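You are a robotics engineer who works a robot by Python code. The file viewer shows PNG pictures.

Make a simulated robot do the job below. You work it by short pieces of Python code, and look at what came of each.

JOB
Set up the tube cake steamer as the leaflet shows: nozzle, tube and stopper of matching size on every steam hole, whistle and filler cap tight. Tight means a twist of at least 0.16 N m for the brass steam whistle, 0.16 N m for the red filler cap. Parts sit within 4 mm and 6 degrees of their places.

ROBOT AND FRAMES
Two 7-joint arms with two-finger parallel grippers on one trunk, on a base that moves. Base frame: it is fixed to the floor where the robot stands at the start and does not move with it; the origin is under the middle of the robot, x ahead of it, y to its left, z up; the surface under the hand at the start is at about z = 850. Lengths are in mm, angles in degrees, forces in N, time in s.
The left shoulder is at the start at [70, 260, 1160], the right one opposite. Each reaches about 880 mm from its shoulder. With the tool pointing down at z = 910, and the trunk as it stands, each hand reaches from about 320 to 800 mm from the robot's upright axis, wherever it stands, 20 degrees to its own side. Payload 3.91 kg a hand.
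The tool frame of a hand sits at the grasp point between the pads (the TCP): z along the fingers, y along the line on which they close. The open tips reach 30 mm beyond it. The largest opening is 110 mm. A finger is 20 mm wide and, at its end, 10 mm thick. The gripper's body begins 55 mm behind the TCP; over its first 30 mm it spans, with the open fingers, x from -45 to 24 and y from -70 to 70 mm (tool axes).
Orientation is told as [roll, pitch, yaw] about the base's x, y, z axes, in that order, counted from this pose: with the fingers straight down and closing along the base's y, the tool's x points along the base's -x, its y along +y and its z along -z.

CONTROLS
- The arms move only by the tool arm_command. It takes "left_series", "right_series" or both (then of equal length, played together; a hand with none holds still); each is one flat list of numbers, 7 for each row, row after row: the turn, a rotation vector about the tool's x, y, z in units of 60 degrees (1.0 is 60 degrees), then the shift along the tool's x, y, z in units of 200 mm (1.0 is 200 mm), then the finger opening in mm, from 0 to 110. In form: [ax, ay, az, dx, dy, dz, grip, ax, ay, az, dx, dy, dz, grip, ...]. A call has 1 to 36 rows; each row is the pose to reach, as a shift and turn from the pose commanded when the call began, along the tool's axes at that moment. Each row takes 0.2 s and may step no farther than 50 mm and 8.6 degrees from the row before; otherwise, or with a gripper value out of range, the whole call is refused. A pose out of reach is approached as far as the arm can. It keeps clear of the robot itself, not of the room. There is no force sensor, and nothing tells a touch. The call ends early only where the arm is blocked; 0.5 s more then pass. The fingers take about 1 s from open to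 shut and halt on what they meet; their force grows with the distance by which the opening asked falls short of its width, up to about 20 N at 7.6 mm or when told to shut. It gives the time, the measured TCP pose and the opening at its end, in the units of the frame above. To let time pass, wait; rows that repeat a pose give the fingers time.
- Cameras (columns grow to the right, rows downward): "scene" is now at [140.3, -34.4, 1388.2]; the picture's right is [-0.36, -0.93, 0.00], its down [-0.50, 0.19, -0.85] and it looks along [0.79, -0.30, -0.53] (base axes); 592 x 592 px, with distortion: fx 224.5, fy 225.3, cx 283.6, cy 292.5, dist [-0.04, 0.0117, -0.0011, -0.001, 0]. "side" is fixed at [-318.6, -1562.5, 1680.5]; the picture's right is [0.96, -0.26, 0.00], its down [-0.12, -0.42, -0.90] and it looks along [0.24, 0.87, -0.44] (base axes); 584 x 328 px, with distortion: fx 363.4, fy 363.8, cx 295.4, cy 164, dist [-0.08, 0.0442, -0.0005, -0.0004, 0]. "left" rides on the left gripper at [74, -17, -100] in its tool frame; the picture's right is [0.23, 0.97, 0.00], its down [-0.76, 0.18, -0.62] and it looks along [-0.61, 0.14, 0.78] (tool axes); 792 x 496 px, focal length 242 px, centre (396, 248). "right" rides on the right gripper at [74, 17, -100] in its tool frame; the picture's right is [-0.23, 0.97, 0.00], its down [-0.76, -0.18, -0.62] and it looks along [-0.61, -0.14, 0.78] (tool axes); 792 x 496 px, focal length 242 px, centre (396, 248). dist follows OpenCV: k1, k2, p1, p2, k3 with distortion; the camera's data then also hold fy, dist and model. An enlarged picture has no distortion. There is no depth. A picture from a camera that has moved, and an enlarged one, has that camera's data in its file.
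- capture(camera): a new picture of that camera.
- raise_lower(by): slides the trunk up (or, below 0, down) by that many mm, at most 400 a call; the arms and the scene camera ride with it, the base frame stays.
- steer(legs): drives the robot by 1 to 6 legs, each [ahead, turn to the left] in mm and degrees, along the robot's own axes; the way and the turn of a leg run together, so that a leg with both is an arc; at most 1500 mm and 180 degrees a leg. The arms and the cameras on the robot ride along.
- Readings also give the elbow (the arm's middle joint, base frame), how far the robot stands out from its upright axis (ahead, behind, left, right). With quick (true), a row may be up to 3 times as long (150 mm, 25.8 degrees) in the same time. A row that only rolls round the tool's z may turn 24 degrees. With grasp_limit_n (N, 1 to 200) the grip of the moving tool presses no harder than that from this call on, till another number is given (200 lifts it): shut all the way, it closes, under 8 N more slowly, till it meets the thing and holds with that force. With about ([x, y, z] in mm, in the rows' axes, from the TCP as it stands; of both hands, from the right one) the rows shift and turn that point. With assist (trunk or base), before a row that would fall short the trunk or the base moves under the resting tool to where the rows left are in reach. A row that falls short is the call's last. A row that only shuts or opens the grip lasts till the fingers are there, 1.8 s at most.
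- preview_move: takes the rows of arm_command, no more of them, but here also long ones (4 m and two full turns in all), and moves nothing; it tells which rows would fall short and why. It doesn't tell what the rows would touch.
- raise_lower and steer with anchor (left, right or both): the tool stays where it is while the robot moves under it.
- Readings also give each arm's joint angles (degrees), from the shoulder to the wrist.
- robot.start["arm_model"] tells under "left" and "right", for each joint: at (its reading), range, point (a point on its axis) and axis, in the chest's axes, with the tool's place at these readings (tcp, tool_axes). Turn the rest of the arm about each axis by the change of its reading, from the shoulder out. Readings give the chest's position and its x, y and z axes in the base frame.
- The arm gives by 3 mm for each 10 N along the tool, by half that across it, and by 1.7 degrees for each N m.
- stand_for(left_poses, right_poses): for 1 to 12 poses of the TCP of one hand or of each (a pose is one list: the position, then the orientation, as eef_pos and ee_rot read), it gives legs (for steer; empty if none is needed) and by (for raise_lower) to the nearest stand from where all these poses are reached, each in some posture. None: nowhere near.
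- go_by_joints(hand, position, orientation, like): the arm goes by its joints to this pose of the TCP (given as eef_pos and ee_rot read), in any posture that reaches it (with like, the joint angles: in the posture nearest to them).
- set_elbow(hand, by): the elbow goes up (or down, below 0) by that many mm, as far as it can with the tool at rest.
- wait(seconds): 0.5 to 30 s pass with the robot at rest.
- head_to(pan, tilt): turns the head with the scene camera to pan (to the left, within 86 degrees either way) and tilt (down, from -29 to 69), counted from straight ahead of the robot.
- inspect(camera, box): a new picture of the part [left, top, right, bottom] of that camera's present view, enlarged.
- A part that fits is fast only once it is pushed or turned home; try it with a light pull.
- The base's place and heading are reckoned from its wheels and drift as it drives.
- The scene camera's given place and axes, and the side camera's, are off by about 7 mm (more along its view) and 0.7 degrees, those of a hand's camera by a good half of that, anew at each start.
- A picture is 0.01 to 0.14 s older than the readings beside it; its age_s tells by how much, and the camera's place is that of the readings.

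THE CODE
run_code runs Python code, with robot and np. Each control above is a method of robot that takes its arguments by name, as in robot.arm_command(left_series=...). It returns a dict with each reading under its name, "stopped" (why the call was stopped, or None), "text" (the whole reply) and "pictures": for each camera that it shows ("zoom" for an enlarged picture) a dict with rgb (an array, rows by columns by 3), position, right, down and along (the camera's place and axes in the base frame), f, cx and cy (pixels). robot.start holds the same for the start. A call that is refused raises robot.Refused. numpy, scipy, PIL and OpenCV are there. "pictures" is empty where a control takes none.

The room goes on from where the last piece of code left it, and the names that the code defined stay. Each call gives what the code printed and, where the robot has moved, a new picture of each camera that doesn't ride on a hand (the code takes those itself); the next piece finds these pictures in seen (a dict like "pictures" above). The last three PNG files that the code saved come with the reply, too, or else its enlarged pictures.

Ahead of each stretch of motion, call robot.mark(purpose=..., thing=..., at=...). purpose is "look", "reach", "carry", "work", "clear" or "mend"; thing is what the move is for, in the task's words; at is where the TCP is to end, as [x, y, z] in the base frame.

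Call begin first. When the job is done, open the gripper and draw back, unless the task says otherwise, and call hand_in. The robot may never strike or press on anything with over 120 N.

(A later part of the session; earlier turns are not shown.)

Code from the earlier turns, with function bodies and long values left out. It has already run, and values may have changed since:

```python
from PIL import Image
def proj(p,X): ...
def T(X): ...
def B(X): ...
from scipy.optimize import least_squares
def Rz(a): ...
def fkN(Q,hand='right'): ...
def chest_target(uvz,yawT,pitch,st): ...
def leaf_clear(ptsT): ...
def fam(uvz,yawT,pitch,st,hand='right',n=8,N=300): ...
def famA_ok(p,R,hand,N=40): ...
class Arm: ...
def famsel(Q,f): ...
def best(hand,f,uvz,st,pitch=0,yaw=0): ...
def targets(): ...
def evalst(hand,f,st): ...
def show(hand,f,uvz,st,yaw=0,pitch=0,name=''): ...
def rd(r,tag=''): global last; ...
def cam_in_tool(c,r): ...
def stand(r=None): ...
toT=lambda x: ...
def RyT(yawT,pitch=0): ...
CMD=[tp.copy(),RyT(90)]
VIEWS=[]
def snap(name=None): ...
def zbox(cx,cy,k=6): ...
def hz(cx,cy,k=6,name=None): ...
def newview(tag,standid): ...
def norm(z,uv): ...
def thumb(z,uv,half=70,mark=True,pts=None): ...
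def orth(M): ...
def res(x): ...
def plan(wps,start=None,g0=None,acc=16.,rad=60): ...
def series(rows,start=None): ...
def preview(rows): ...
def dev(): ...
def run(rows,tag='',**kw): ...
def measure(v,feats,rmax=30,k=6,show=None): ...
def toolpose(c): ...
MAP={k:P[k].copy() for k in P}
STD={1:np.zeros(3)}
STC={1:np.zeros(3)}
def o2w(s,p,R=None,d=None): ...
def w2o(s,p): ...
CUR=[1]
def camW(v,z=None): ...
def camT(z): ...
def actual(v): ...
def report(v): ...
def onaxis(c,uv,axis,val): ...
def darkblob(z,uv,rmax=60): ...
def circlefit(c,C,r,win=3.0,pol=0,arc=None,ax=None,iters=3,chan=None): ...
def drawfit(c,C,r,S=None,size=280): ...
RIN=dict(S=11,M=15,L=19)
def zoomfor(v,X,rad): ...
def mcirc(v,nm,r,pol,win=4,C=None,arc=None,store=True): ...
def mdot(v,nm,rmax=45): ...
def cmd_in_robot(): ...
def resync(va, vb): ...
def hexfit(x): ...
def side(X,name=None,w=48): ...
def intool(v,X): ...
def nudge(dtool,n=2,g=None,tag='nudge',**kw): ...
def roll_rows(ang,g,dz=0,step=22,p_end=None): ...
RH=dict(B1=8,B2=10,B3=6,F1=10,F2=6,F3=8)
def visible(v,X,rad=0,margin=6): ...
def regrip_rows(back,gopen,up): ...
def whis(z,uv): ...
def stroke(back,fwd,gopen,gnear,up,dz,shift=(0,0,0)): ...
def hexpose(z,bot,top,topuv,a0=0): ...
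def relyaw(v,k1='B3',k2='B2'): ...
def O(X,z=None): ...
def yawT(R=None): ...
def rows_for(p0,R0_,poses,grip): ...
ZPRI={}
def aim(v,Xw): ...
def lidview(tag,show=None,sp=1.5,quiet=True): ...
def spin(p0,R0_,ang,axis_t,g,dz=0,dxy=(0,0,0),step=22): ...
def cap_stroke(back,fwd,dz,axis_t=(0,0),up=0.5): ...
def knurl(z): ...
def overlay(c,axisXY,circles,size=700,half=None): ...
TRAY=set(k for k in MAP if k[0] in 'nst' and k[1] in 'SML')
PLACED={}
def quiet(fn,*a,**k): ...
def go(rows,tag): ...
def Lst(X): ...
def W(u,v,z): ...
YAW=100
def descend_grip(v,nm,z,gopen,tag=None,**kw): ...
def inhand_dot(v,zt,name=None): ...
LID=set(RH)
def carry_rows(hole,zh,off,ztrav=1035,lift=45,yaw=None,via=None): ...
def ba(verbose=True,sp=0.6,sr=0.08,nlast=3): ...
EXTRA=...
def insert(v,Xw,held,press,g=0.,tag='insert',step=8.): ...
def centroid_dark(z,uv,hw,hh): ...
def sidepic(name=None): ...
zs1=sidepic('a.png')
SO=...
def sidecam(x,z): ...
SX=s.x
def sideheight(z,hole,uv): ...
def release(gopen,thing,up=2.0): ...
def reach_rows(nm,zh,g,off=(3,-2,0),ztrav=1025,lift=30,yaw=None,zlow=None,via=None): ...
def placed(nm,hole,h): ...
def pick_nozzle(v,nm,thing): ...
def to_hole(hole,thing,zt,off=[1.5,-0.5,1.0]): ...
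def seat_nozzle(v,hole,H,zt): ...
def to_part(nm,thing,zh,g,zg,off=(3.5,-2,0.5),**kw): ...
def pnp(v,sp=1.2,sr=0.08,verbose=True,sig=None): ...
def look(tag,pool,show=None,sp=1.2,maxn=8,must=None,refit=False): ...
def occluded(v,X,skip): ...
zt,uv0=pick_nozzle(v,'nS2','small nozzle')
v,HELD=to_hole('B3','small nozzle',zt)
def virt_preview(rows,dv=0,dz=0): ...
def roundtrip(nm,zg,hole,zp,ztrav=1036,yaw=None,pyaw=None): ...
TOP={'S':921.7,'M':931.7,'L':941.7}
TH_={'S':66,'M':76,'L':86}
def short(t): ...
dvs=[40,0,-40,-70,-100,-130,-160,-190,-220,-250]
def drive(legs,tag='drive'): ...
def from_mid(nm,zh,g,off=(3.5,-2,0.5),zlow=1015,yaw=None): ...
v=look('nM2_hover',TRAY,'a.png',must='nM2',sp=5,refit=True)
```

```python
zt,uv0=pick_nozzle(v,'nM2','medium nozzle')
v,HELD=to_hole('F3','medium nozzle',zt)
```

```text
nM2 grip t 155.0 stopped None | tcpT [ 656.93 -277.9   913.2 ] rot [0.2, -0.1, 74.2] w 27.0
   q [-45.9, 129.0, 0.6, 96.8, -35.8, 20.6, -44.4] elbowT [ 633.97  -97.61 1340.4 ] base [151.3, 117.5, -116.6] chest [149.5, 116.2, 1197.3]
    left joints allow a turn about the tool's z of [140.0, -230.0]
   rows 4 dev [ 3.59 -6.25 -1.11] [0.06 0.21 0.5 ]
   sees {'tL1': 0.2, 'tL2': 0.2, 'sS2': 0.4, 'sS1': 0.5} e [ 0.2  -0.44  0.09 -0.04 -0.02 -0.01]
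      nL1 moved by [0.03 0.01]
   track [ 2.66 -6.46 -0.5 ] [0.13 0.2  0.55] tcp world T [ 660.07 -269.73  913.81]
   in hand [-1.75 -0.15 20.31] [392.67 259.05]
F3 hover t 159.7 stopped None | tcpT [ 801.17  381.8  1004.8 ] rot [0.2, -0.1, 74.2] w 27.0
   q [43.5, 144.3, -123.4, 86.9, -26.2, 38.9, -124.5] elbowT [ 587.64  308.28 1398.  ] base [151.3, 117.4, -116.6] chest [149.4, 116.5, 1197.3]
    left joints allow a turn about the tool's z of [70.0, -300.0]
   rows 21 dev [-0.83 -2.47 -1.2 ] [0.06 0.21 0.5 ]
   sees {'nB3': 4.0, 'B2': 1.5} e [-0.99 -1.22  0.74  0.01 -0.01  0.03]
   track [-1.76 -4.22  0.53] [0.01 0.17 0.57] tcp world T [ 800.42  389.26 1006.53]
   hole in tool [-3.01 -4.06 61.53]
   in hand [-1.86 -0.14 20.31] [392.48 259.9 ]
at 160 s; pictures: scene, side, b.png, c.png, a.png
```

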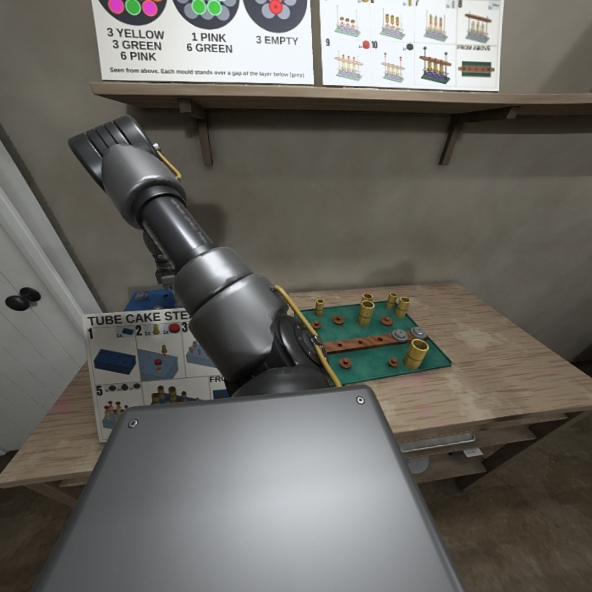

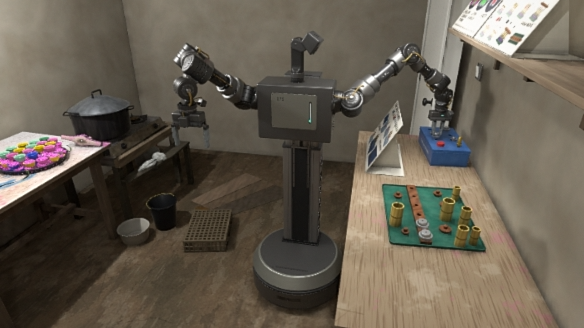

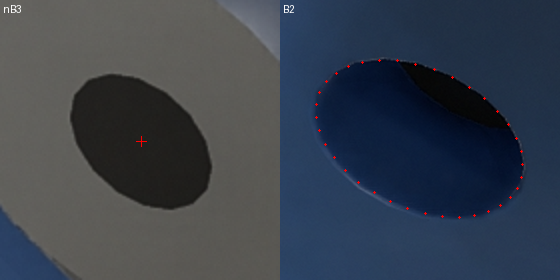

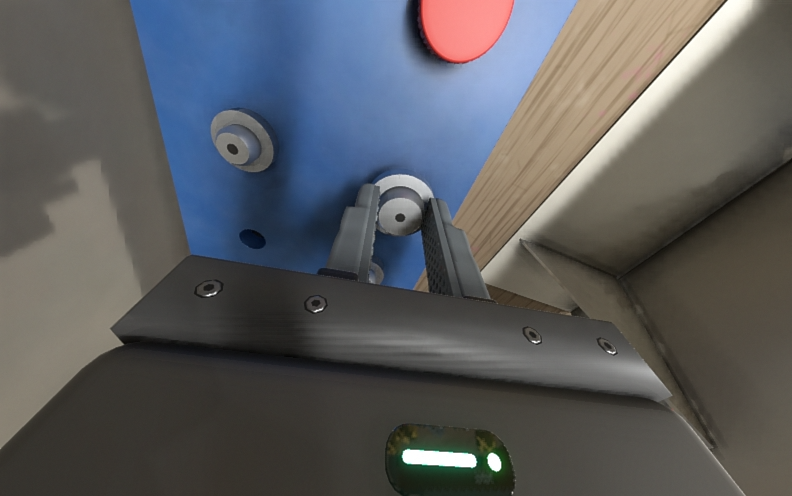

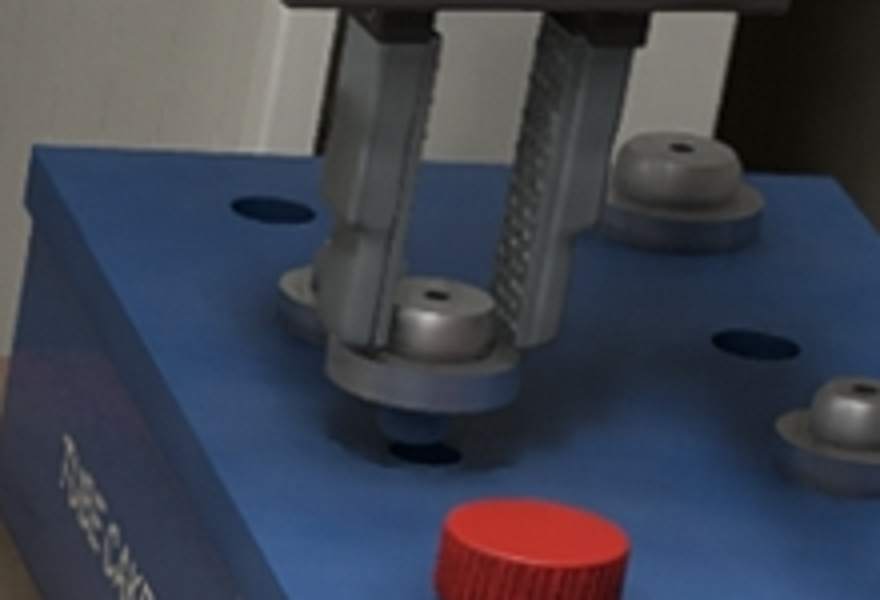

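```python
def placed(nm,hole,h,sig=0.3):
    MAP[nm]=MAP[hole]+[0,0,h]; ZPRI[nm]=(MAP[nm][2],0.4); PLACED[nm]=hole; EXTRA.append(({nm:1,hole:-1},np.array([sig,sig,1e4])))
for h_ in ('B1','F2','B3'): placed('n'+h_,h_,20.7)
def insert(v,Xw,held,press,g=0.,tag='insert',step=8.):
    p,R=o2w(v['stand'],*actual(v)); d=w2o(CUR[0],Xw)-w2o(CUR[0],p+R@held); h=-d[2]+press
    print('   shift',T(d)); n=max(3,int(np.ceil(h/step))+1); s=np.linspace(0,1,n+1)[1:]; s=0.5*s+0.5*(1-np.cos(np.pi*s))/2
    if np.linalg.norm(d[:2])>2.5: s=np.r_[s[0]*0.4,s]
    return run([(CMD[0]+np.r_[d[:2],-h*x],CMD[1],g) for i,x in enumerate(s)],tag)
def seat_nozzle(v,hole,H,zt):
    insert(v,MAP[hole],H+[0,0,20],0.5)
    v=look(hole+'_in',(LID|set(PLACED))-{hole}); v['skip']=True; t=intool(v,MAP[hole]); H2,uv=inhand_dot(v,zt)
    gap=t[2]-(zt+20); print('   hole in tool',t,'in hand',H2,'gap',round(gap,2))
    assert gap<3.0 and np.linalg.norm(H2[:2]-H[:2])<1.0
    placed('n'+hole,hole,20.7); LID.discard(hole)
    return v
ba(['nB3','B3','F3'],nlast=1); print('   hole in tool',intool(v,MAP['F3'])); HELD=inhand_dot(v,zt)[0]
v=seat_nozzle(v,'F3',HELD,zt)
release(40,'medium nozzle')
sidepic('a.png')
print('nL1',virt_preview(roundtrip('nL1',913.5,'B2',985)))
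for dv in (0,-10,-20,-30): print(dv,'nL2',virt_preview(roundtrip('nL2',913.5,'F1',985),dv))
```

```text
cost 116.2 HE [-7.11 -0.68  2.52  0.35 -0.4  -0.05] sd [0.19 0.16 0.28 0.04 0.06 0.06] finger [-0.21  0.07 -0.17]
   B3 [897.9  401.11 945.16] [0.65 0.73 0.26]
   F3 [803.7  392.99 945.09] [0.66 0.66 0.26]
   nB3 [897.7  400.92 965.39] [0.68 0.74 0.33]
   stand -2 [2.71 4.8  0.2 ] [0.98 1.06 0.09]
   stand 2 [3.21 3.8  0.27] [0.83 0.55 0.07]
   stand 3 [3.45 3.52 0.35] [0.88 0.77 0.08]
   F3_hover [-0.01 -0.01 -0.26 -0.02  0.02  0.02] {'nB3': 0.2, 'B2': 0.3}
   hole in tool [-1.77 -3.47 60.42]
   shift [  3.25   0.48 -20.12]
insert t 161.1 stopped None | tcpT [804.74 381.33 985.8 ] rot [0.1, -0.2, 74.2] w 27.0
   q [45.5, 142.6, -124.8, 85.9, -25.8, 37.4, -124.2] elbowT [ 593.3   313.98 1384.4 ] base [151.3, 117.4, -116.6] chest [148.8, 116.2, 1197.6]
    left joints allow a turn about the tool's z of [70.0, -310.0]
   rows 5 dev [-0.5  -3.41  0.42] [0.18 0.13 0.5 ]
   sees {'nB3': 0.3} e [-0.74  0.43 -0.19  0.    0.    0.  ]
   track [ 0.03 -3.06  0.28] [ 0.22 -0.04  0.63] tcp world T [805.5  390.78 985.66]
   hole in tool [-2.36  1.4  40.57] in hand [-1.94 -0.13 20.31] gap 0.26
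open t 161.9 stopped None | tcpT [804.83 381.15 985.6 ] rot [0.1, -0.2, 74.2] w 40.3
   q [45.4, 142.6, -124.7, 86.1, -25.8, 37.4, -124.1] elbowT [ 593.3   313.98 1384.4 ] base [151.3, 117.4, -116.6] chest [149.0, 116.4, 1197.4]
    left joints allow a turn about the tool's z of [70.0, -310.0]
   rows 1 dev [-0.41 -3.59 -1.78] [0.18 0.13 0.5 ]
nL1 every row is in reach
0 nL2 left hand would fall short: row 5 (row 5: joint 1, 2 at its end (1 is at the shoulder); short by 5.0 mm and 0.0 degrees; another posture of the arm reaches the last pose; with assist the robot looks for a place from which the rows are in reach)
-10 nL2 every row is in reach
-20 nL2 every row is in reach
-30 nL2 every row is in reach
at 162 s; pictures: scene, side, a.png
```

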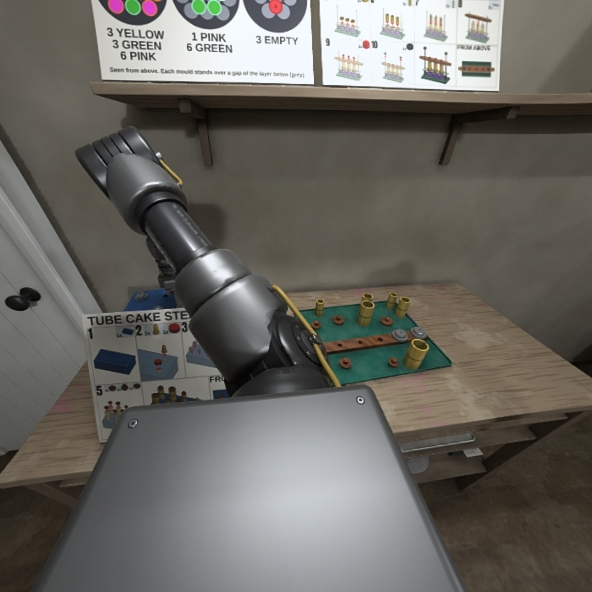

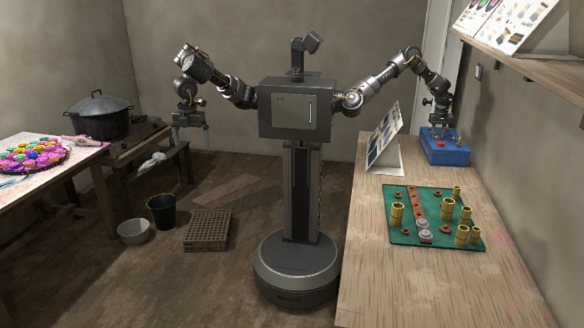

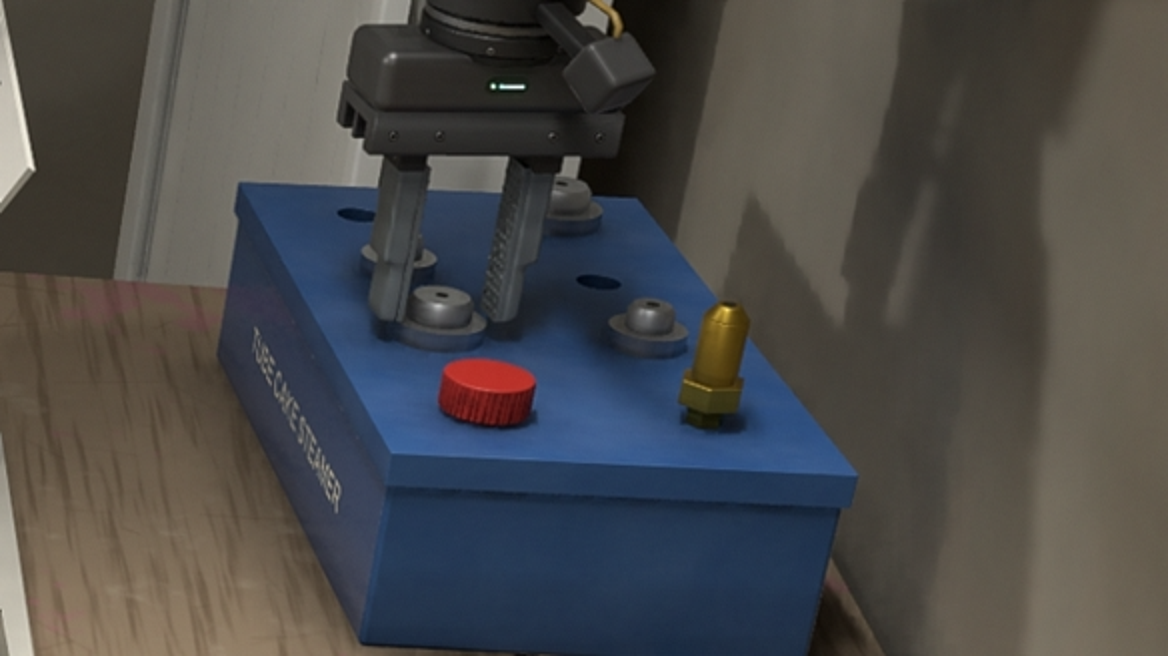

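```python
def nozzle_heights(holes):
    z=sidepic(); c=sidecam(SX,z); out={}
    for h_ in holes:
        d=centroid_dark(z,proj(c,MAP[h_]+[0,0,20.8]),6,3); out[h_]=sideheight(z,h_,d).round(2).tolist()
    print('   side du,height',out)
s=least_squares(lambda x:np.r_[np.concatenate([(proj(sidecam(x,zs1),MAP[k])-SO[k])/0.1 for k in SO]),x[:3]/12,x[3:]/0.8],np.zeros(6)); SX=s.x
nozzle_heights(['F3','B3'])
v=to_part('nL1','large nozzle',932,52,913.5,off=(3,-4.5,-0.5))
assert np.abs(intool(v,MAP['nL1'])[:2]).max()<5
zt,uv0=pick_nozzle(v,'nL1','large nozzle')
v,HELD=to_hole('B2','large nozzle',zt,off=[0.5,-3,0.5])
```

```text
side du,height {'F3': [0.69, 20.4], 'B3': [0.48, 20.2]}
nL1 hover t 166.6 stopped None | tcpT [ 661.65 -349.3   931.3 ] rot [-0.2, -0.1, 74.5] w 52.4
   q [-54.4, 135.3, 7.4, 81.4, -37.0, 31.4, -45.2] elbowT [ 604.92 -141.53 1332.5 ] base [151.3, 117.4, -116.6] chest [149.0, 116.2, 1197.8]
    left joints allow a turn about the tool's z of [140.0, -230.0]
   rows 22 dev [ 4.55 -6.68 -1.2 ] [ 0.13 -0.18  0.8 ]
   sees {'sL2': 0.6, 'sS2': 1.0, 'tM1': 0.9} e [-0.54 -0.42  0.47  0.02  0.08 -0.12]
      nL1 moved by [ 0.08 -0.15]
      nL2 moved by [-0.11 -0.32]
   track [ 3.86 -6.04  0.49] [ 0.23 -0.08  0.64] tcp world T [ 665.66 -340.43  932.99]
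   target in tool [-1.36  0.6  39.49]
nL1 grip t 168.6 stopped None | tcpT [ 660.77 -347.5   912.8 ] rot [-0.1, -0.1, 74.5] w 35.7
   q [-57.3, 134.9, 8.2, 80.8, -35.4, 30.2, -44.7] elbowT [ 600.11 -146.69 1315.8 ] base [151.3, 117.4, -116.6] chest [149.0, 116.3, 1197.8]
    left joints allow a turn about the tool's z of [140.0, -230.0]
   rows 4 dev [ 4.45 -6.28 -0.51] [ 0.12 -0.08  0.8 ]
   sees {'sL2': 0.2, 'sS2': 0.2} e [ 0.28 -0.21  0.55 -0.    0.01 -0.02]
      nL2 moved by [-0.09  0.01]
   track [ 4.53 -6.8   0.04] [ 0.17 -0.01  0.62] tcp world T [ 665.54 -339.81  913.36]
   in hand [-0.75 -0.19 19.86] [394.45 253.33]
B2 hover t 174.2 stopped None | tcpT [ 890.09  472.04 1002.5 ] rot [0.0, 0.0, 74.3] w 35.7
   q [61.0, 128.7, -147.0, 39.8, -23.3, 66.4, -132.6] elbowT [ 650.49  301.19 1281.9 ] base [151.3, 117.4, -116.6] chest [149.5, 115.8, 1196.3]
    left joints allow a turn about the tool's z of [40.0, -320.0]
   rows 25 dev [-0.73 -2.65 -4.  ] [0.  0.  0.6]
   sees {'nB3': 2.2, 'nF3': 2.8, 'nF2': 13.5} e [0.97 0.09 0.29 0.   0.01 0.01]
   track [-0.65 -2.8  -1.09] [-0.04 -0.03  0.58] tcp world T [ 889.85  481.49 1005.41]
   hole in tool [ 0.36 -1.06 60.29]
   in hand [-0.79 -0.19 19.86] [394.39 253.64]
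at 174 s; pictures: scene, side, b.png, c.png, a.png
```

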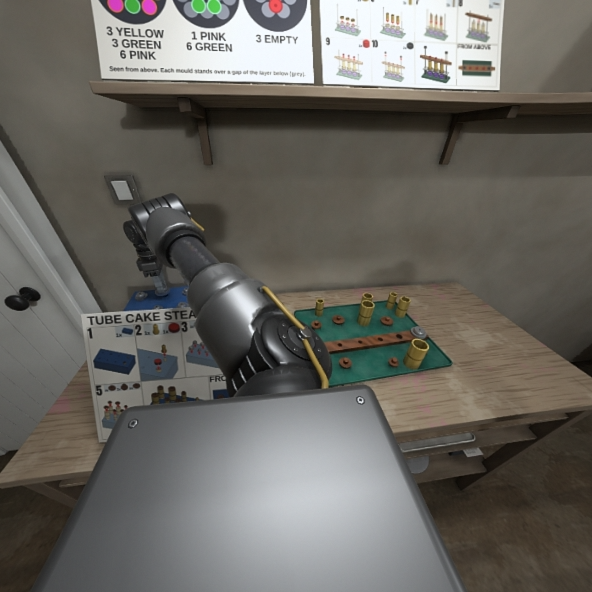

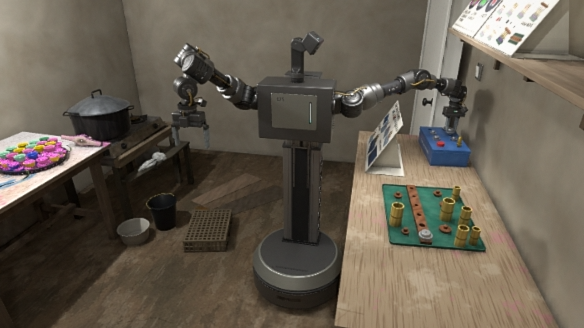

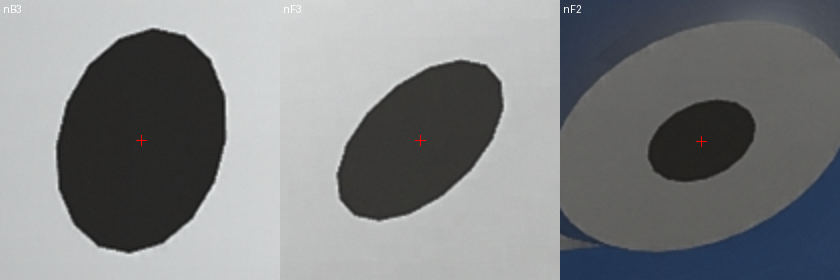

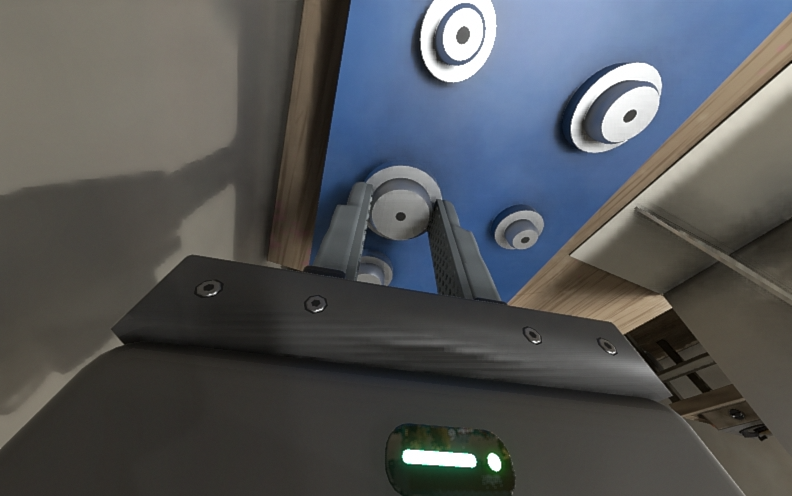

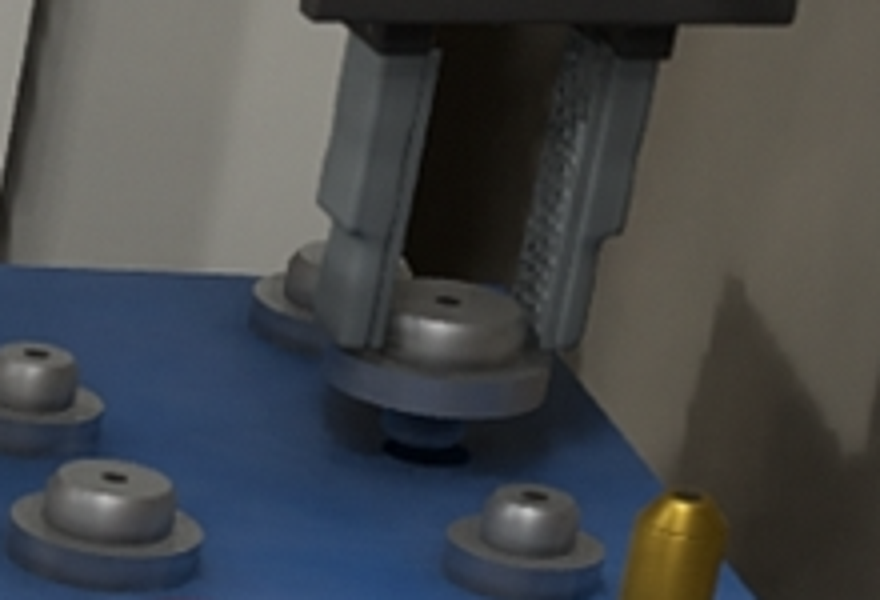

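```python
nozzle_heights(['F3','B3','F2'])
ba(['nB3','B3','F3','nF3','F2','nF2','B2'],nlast=1); print('   hole in tool',intool(v,MAP['B2'])); HELD=inhand_dot(v,zt)[0]; print(HELD)
z=sidepic(); c=sidecam(SX,z); d=centroid_dark(z,proj(c,MAP['B2']+[0,0,40.4]),6,3); print('held nozzle du,h',sideheight(z,'B2',d))
Image.fromarray(overlay(camW(v,v['zooms']['nF2']),MAP['nF2'],[(8.2,965.4),(17,954.4),(17,945.4)])).save('a.png')
```

```text
side du,height {'F3': [0.7, 20.39], 'B3': [0.89, 20.63], 'F2': [1.5, 21.02]}
cost 136.6 HE [-7.11 -0.69  2.6   0.34 -0.4  -0.05] sd [0.19 0.16 0.25 0.04 0.05 0.06] finger [-0.21  0.07 -0.13]
   B2 [891.1  481.25 945.05] [0.68 0.74 0.24]
   B3 [897.97 401.02 945.09] [0.64 0.71 0.25]
   F2 [796.88 473.15 945.01] [0.7  0.68 0.25]
   F3 [803.78 392.93 945.02] [0.66 0.65 0.25]
   nB3 [897.46 400.61 965.82] [0.65 0.72 0.29]
   nF2 [797.22 473.83 965.64] [0.73 0.72 0.32]
   nF3 [803.96 392.44 965.68] [0.7  0.67 0.32]
   stand -2 [2.85 4.98 0.18] [0.97 1.05 0.09]
   stand 2 [3.31 3.86 0.26] [0.82 0.55 0.07]
   stand 3 [3.72 3.63 0.33] [0.8  0.67 0.07]
   B2_hover [ 0.23 -0.01 -0.12  0.01  0.01  0.06] {'nB3': 0.3, 'nF3': 0.3, 'nF2': 0.6}
   hole in tool [ 0.04 -1.54 59.96]
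[-0.77 -0.2  19.86]
held nozzle du,h [-1.39 38.64]
at 174 s; pictures: a.png
```

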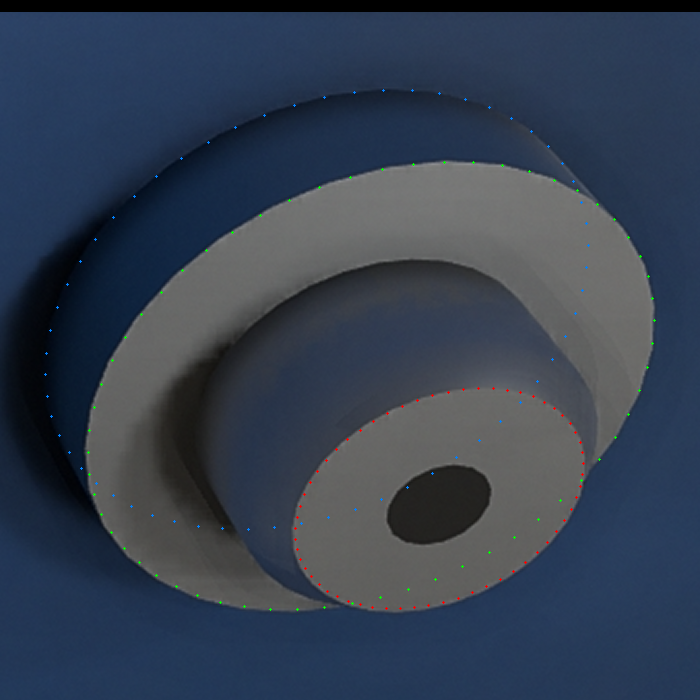

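```python
EXTRA=[(c_,np.array([0.6,0.6,1e4])) if any(k[0]=='n' for k in c_) else (c_,s_) for c_,s_ in EXTRA]
def placed(nm,hole,h,sig=0.6):
    MAP[nm]=MAP[hole]+[0,0,h]; ZPRI[nm]=(MAP[nm][2],0.4); PLACED[nm]=hole; EXTRA.append(({nm:1,hole:-1},np.array([sig,sig,1e4])))
def seat_nozzle(v,hole,H,zt):
    insert(v,MAP[hole],H+[0,0,20],1.2)
    v=look(hole+'_in',(LID|set(PLACED))-{hole}); v['skip']=True; t=intool(v,MAP[hole]); H2,uv=inhand_dot(v,zt)
    gap=t[2]-(zt+20); print('   hole in tool',t,'in hand',H2,'gap',round(gap,2))
    assert gap<3.0 and np.linalg.norm(H2[:2]-H[:2])<1.0
    placed('n'+hole,hole,20.7); LID.discard(hole)
    return v
v=seat_nozzle(v,'B2',HELD,zt)
release(48,'large nozzle'); nozzle_heights(['B2']); sidepic('a.png')
for dz in (0,-10,-20,-30):
    print(dz,virt_preview(roundtrip('nL2',913.5,'F1',985),0,dz)[:110])
    print(dz,'tubes',[short(virt_preview(roundtrip(k,TOP[k[1]]+2,None,0,ztrav=1050),0,dz)) for k in ('tM1','tL1','tL2')])
```

```text
shift [  1.48  -0.56 -20.11]
insert t 175.4 stopped None | tcpT [890.67 471.99 985.2 ] rot [-0.3, 0.0, 74.2] w 35.7
   q [66.6, 127.2, -146.9, 35.6, -33.3, 64.7, -141.2] elbowT [ 655.14  301.7  1263.4 ] base [151.3, 117.4, -116.6] chest [149.0, 115.5, 1201.3]
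    left joints allow a turn about the tool's z of [0.0, 0.0]
   rows 4 dev [-1.63 -2.14  0.01] [ 0.05 -0.3   0.5 ]
   sees {'nB3': 1.2, 'nF3': 0.6, 'nF2': 1.1} e [ 0.13 -1.28  0.31  0.    0.01  0.05]
   track [-1.84 -3.52  2.13] [ 0.12 -0.25  0.5 ] tcp world T [890.45 480.17 987.32]
   hole in tool [-0.89 -0.65 42.28] in hand [-0.76 -0.21 19.86] gap 2.43
open t 176.3 stopped None | tcpT [890.49 472.12 985.2 ] rot [-0.2, 0.0, 74.3] w 48.3
   q [67.3, 126.7, -146.3, 33.7, -37.2, 65.3, -144.6] elbowT [ 657.03  303.53 1257.  ] base [151.3, 117.4, -116.6] chest [148.7, 115.5, 1198.2]
    left joints allow a turn about the tool's z of [30.0, -320.0]
   rows 1 dev [-1.81 -2.   -1.99] [ 0.04 -0.2   0.6 ]
   side du,height {'B2': [0.01, 20.99]}
0 every row is in reach
0 tubes ['#', '#', '#']
-10 every row is in reach
-10 tubes ['#', '#', '#']
-20 every row is in reach
-20 tubes ['#', '#', '#']
-30 left hand would fall short: row 9, 10 (row 9: joint 2, 5 at its end (1 is at the shoulder); short by 208.0 mm 
-30 tubes ['#', '#', '#']
at 176 s; pictures: scene, side, a.png
```

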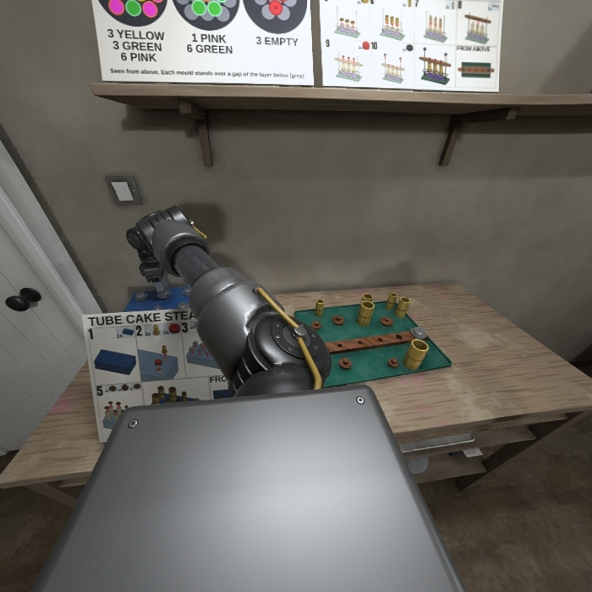

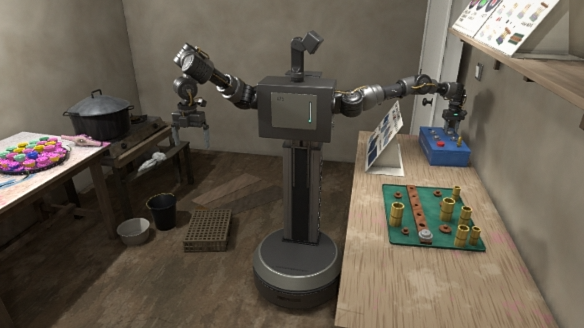

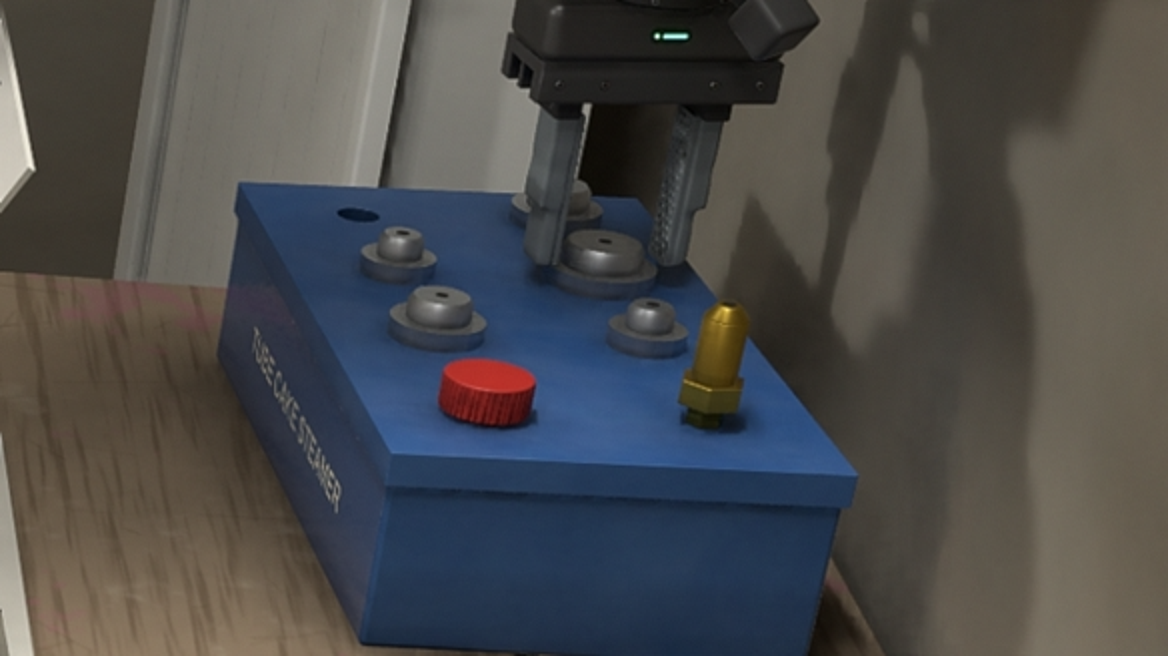

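```python
v=to_part('nL2','large nozzle',932,52,913.5,off=(4,-6,0))
tg=aim(v,np.r_[MAP['nL2'][:2],913.8]); print(preview([(tg,CMD[1],45)]),preview([(tg-[0,0,6],CMD[1],45)]))
```

```text
nL2 hover t 181.9 stopped None | tcpT [ 665.54 -417.43  930.7 ] rot [0.0, 0.0, 74.4] w 51.9
   q [-66.1, 141.2, 14.2, 61.3, -39.6, 42.3, -49.2] elbowT [ 573.35 -190.04 1288.4 ] base [151.3, 117.4, -116.6] chest [148.9, 116.1, 1196.7]
    left joints allow a turn about the tool's z of [140.0, -220.0]
   rows 26 dev [ 5.42 -5.5  -1.3 ] [0.  0.  0.7]
   sees {'tM2': 0.5, 'sL2': 12.5} e [ 0.43  0.76 -1.13  0.03 -0.   -0.04]
      nL2 moved by [-1.01 -1.27]
   track [ 3.42 -3.58 -1.63] [0.01 0.06 0.59] tcp world T [ 668.66 -407.24  930.37]
   target in tool [ 3.55  1.07 36.87]
every row is in reach left hand would fall short: row 1 (row 1: joint 1, 2 at its end (1 is at the shoulder); short by 5.0 mm and 0.0 degrees; another posture of the arm reaches the last pose; with assist the robot looks for a place from which the rows are in reach)
at 182 s; pictures: scene, side, b.png
```

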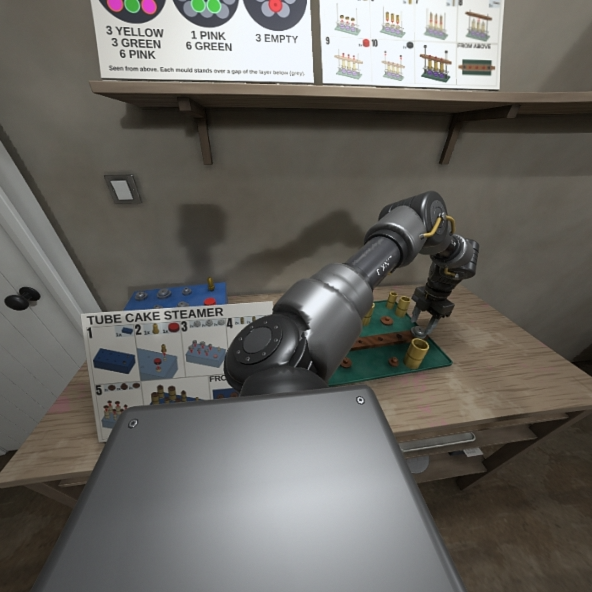

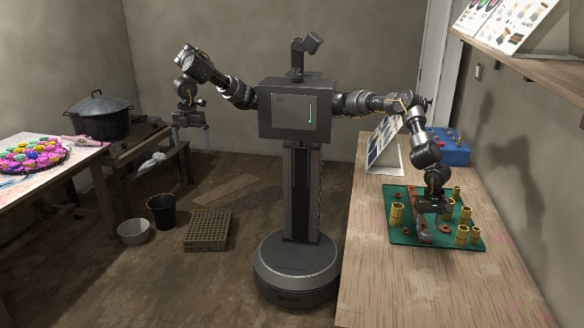

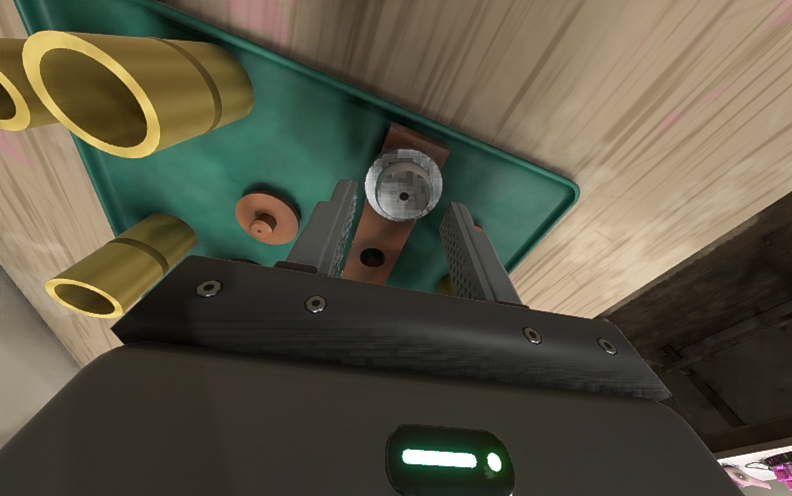

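```python
VIEWS.pop(); v=look('nL2_hover',TRAY,must='nL2',refit=True); print('   target in tool',intool(v,MAP['nL2']))
MAP['nL2']=MAP['nL2']-CMD[1]@[1.5,0,0]
tg=aim(v,np.r_[MAP['nL2'][:2],913.8]); t=preview([(tg,CMD[1],45)]); print(t); assert t.startswith('every')
zt,uv0=pick_nozzle(v,'nL2','large nozzle')
v,HELD=to_hole('F1','large nozzle',zt,off=[-0.5,-3,0])
```

```text
sees {'tM2': 0.0, 'sL2': 0.2} e [ 0.64 -0.02  0.45  0.   -0.02 -0.01]
      nL2 moved by [-0.7  -1.24]
   track [ 3.96 -4.18 -0.05] [-0.01  0.03  0.62] tcp world T [ 669.23 -407.86  931.95]
   target in tool [ 2.81  1.28 38.45]
every row is in reach
nL2 grip t 183.9 stopped None | tcpT [ 664.65 -416.3   913.  ] rot [-0.1, -0.1, 74.4] w 35.3
   q [-66.6, 146.0, -0.8, 63.7, -17.3, 44.7, -33.4] elbowT [ 552.53 -205.68 1296.  ] base [151.3, 117.4, -116.6] chest [148.6, 116.4, 1198.8]
    left joints allow a turn about the tool's z of [140.0, -210.0]
   rows 4 dev [ 5.54 -2.86 -0.85] [ 0.12 -0.08  0.7 ]
   sees {'tM2': 0.1, 'sL2': 0.7} e [-1.43  1.1   1.14  0.01 -0.01  0.02]
   track [ 4.39 -4.22  0.53] [ 0.07 -0.07  0.62] tcp world T [ 668.67 -409.43  914.38]
   in hand [ 1.52 -0.12 20.88] [399.78 236.69]
F1 hover t 189.7 stopped None | tcpT [ 789.08  543.92 1006.  ] rot [-0.1, -0.1, 74.4] w 35.3
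   q [57.6, 142.7, -147.9, 57.4, -18.5, 56.8, -137.8] elbowT [ 585.79  353.32 1330.2 ] base [151.3, 117.4, -116.6] chest [149.0, 116.3, 1199.2]
    left joints allow a turn about the tool's z of [30.0, -360.0]
   rows 27 dev [-1.82 -3.5  -1.  ] [ 0.12 -0.08  0.7 ]
   sees {'nF2': 1.1, 'nB1': 1.4} e [-1.37  0.93 -0.51  0.01  0.01 -0.04]
   track [-2.68 -2.89 -0.68] [ 0.14 -0.06  0.5 ] tcp world T [ 787.85  553.48 1006.32]
   hole in tool [ 0.64 -2.03 61.32]
   in hand [ 1.4  -0.1  20.88] [399.65 237.57]
at 190 s; pictures: scene, side, b.png, c.png, a.png
```

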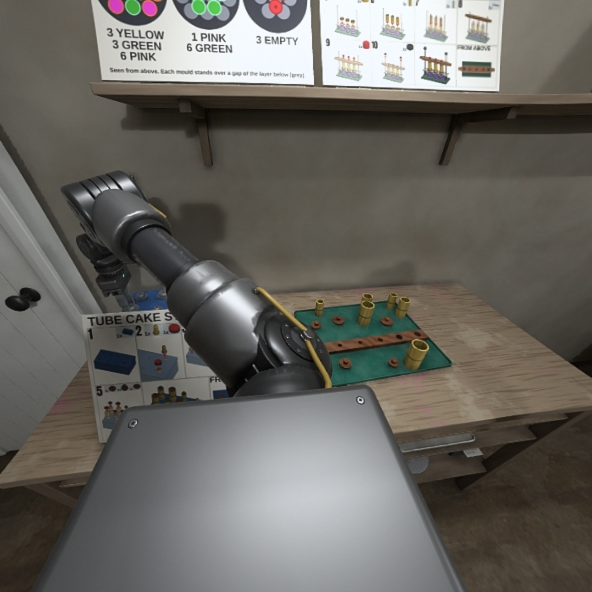

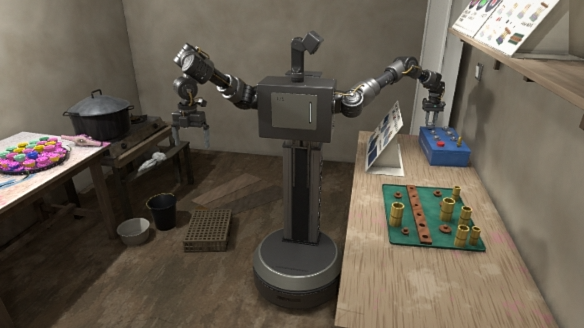

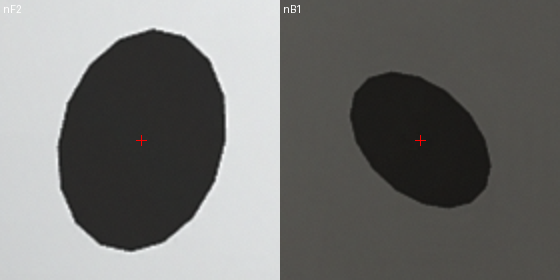

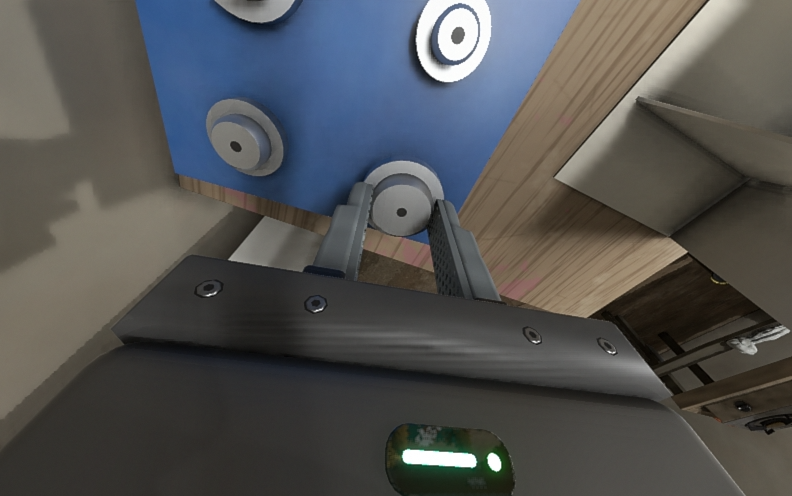

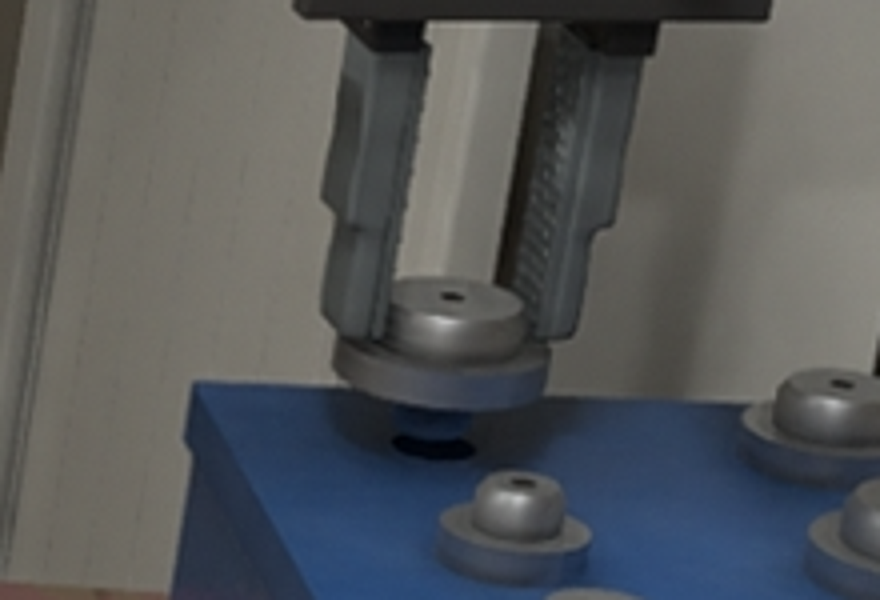

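```python
ba(False); HELD=inhand_dot(v,zt)[0]; print(intool(v,MAP['F1']),HELD)
v=seat_nozzle(v,'F1',HELD,zt)
release(48,'large nozzle')
v=to_part('tM1','medium tube',TOP['M']+42,54,TOP['M']+2,off=(3,-4,0),yaw=120,ztrav=1025,zlow=1025)
```

```text
[ 0.49 -2.04 61.37] [ 1.39 -0.09 20.88]
   shift [  1.77   1.29 -20.49]
insert t 190.9 stopped None | tcpT [790.21 545.26 985.8 ] rot [-0.2, -0.1, 74.3] w 35.3
   q [60.5, 142.3, -147.7, 56.2, -21.4, 55.0, -140.0] elbowT [ 588.64  359.75 1317.3 ] base [151.3, 117.4, -116.6] chest [148.3, 116.1, 1199.3]
    left joints allow a turn about the tool's z of [30.0, -360.0]
   rows 4 dev [-2.46 -3.45  0.49] [ 0.13 -0.18  0.6 ]
   sees {'nF2': 0.9, 'nB1': 1.0} e [-0.23 -0.43  0.92 -0.01 -0.01 -0.03]
   track [-2.61 -3.84  2.13] [ 0.13 -0.29  0.63] tcp world T [789.19 553.86 987.44]
   hole in tool [ 0.69 -0.61 42.4 ] in hand [ 1.38 -0.11 20.88] gap 1.52
open t 191.7 stopped None | tcpT [788.82 544.46 986.6 ] rot [-0.2, -0.1, 74.3] w 48.1
   q [60.5, 142.5, -147.3, 56.6, -21.9, 54.6, -140.3] elbowT [ 587.31  362.88 1318.5 ] base [151.3, 117.4, -116.6] chest [148.7, 116.2, 1199.1]
    left joints allow a turn about the tool's z of [30.0, -360.0]
   rows 1 dev [-3.85 -4.25 -0.71] [ 0.13 -0.18  0.6 ]
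tM1 hover t 196.9 stopped None | tcpT [ 825.29 -291.07  971.3 ] rot [-0.1, -0.2, 94.1] w 53.4
   q [-54.5, 127.4, -2.7, 56.5, -40.5, 49.1, -50.0] elbowT [ 641.09 -105.02 1304.  ] base [151.4, 117.4, -116.6] chest [148.6, 116.4, 1198.6]
    left joints allow a turn about the tool's z of [190.0, -250.0]
   rows 24 dev [ 3.75 -2.5  -2.4 ] [0.22 0.01 0.4 ]
   sees {'tM1': 1.4, 'tM2': 3.0, 'sL2': 1.2, 'sS2': 1.5} e [-0.91 -1.43 -0.92  0.1   0.03  0.06]
   track [ 2.67 -2.99 -1.71] [0.33 0.14 0.4 ] tcp world T [ 828.3  -282.36  971.99]
   target in tool [ 1.28  0.26 40.13]
at 197 s; pictures: scene, side, b.png
```

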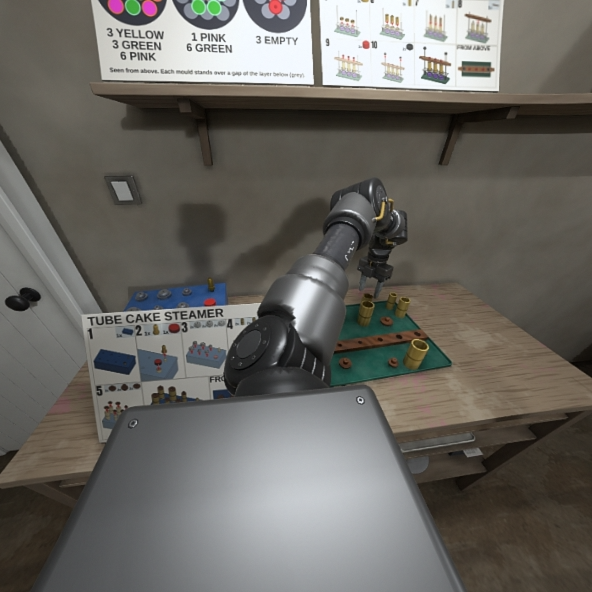

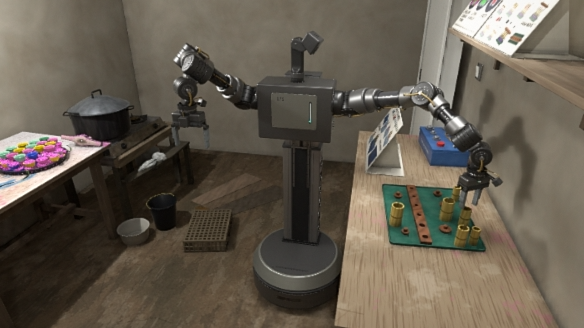

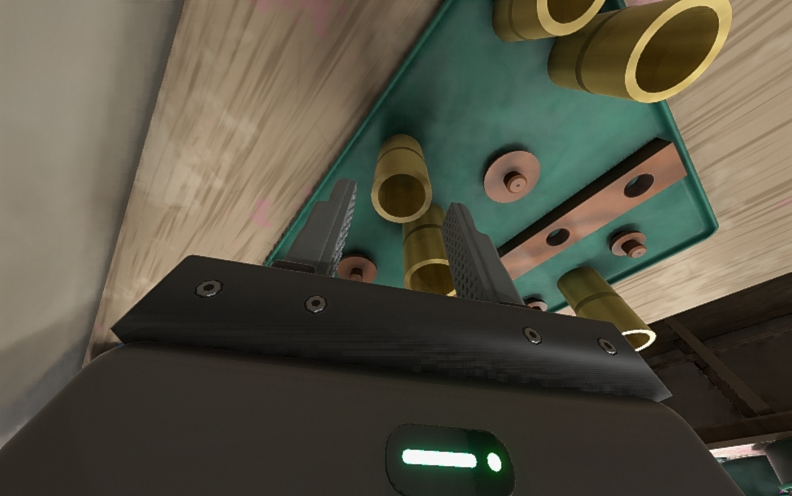

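```python
nozzle_heights(list(RH)); sidepic('c.png')
ba(False)
def inhand_tube(v,sz,zt,name=None):
    r=RIN[sz]; Hh=TH_[sz]; ct=camT(v['cam']); uv=proj(ct,[0,0,zt+Hh*0.4]); z=hz(*uv,3.5); c=camT(z); v['hz']=z
    f=circlefit(c,[0,0,zt],r,3.5,1); top=f[0]
    g=circlefit(c,[top[0],top[1],zt+Hh],r+4,1.5,0,arc=[(-70,45)])
    bot=None
    if g is not None:
        S=g[3]; bot=np.r_[least_squares(lambda x:np.linalg.norm(S-x,axis=1)-(r+4-0.05),g[0][:2]).x,zt+Hh]
    print('   in hand top',top,'r %.2f inl %.2f'%f[1:3],'bottom',bot,g and 'r %.2f inl %.2f'%g[1:3])
    if name: Image.fromarray(overlay(c,top,[(r,zt),(r+4,zt),(r+4,zt+Hh)])).save(name)
    return top,bot
def pick_tube(v,nm):
    sz=nm[1]; d=2*RIN[sz]+8; ztop=MAP[nm][2]
    descend_grip(v,nm,ztop+2,d+10); TRAY.discard(nm)
    assert d-3<last['left_width']<d+1, last['left_width']
    v=look(nm+'_grip',TRAY); zt=actual(v)[0][2]-ztop
    return zt,inhand_tube(v,sz,zt,'a.png')
zt,(top,bot)=pick_tube(v,'tM1')
```

```text
side du,height {'B1': [-1.5, 12.61], 'B2': [-4.95, 18.76], 'B3': [-7.31, 26.87], 'F1': [-0.0, 20.51], 'F2': [1.62, 21.34], 'F3': [0.6, 20.43]}
tM1 grip t 199.2 stopped None | tcpT [ 826.63 -292.64  934.2 ] rot [0.2, 0.1, 93.9] w 36.2
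   q [-60.2, 125.8, 0.6, 55.7, -36.6, 46.6, -47.8] elbowT [ 648.44 -112.88 1281.7 ] base [151.4, 117.4, -116.6] chest [148.7, 116.3, 1198.6]
    left joints allow a turn about the tool's z of [170.0, -230.0]
   rows 5 dev [ 4.78 -3.22 -0.78] [-0.19  0.12  0.2 ]
   sees {'sL2': 0.4, 'sS2': 0.2} e [-1.97  0.29  0.45 -0.    0.   -0.01]
   track [ 3.4  -2.63 -1.58] [-0.2   0.15  0.29] tcp world T [ 829.43 -283.16  933.4 ]
   in hand top [-0.11 -0.01  1.64] r 14.84 inl 0.82 bottom [-0.58 -0.19 77.64] r 19.00 inl 1.00
at 199 s; pictures: scene, side, c.png, a.png
```

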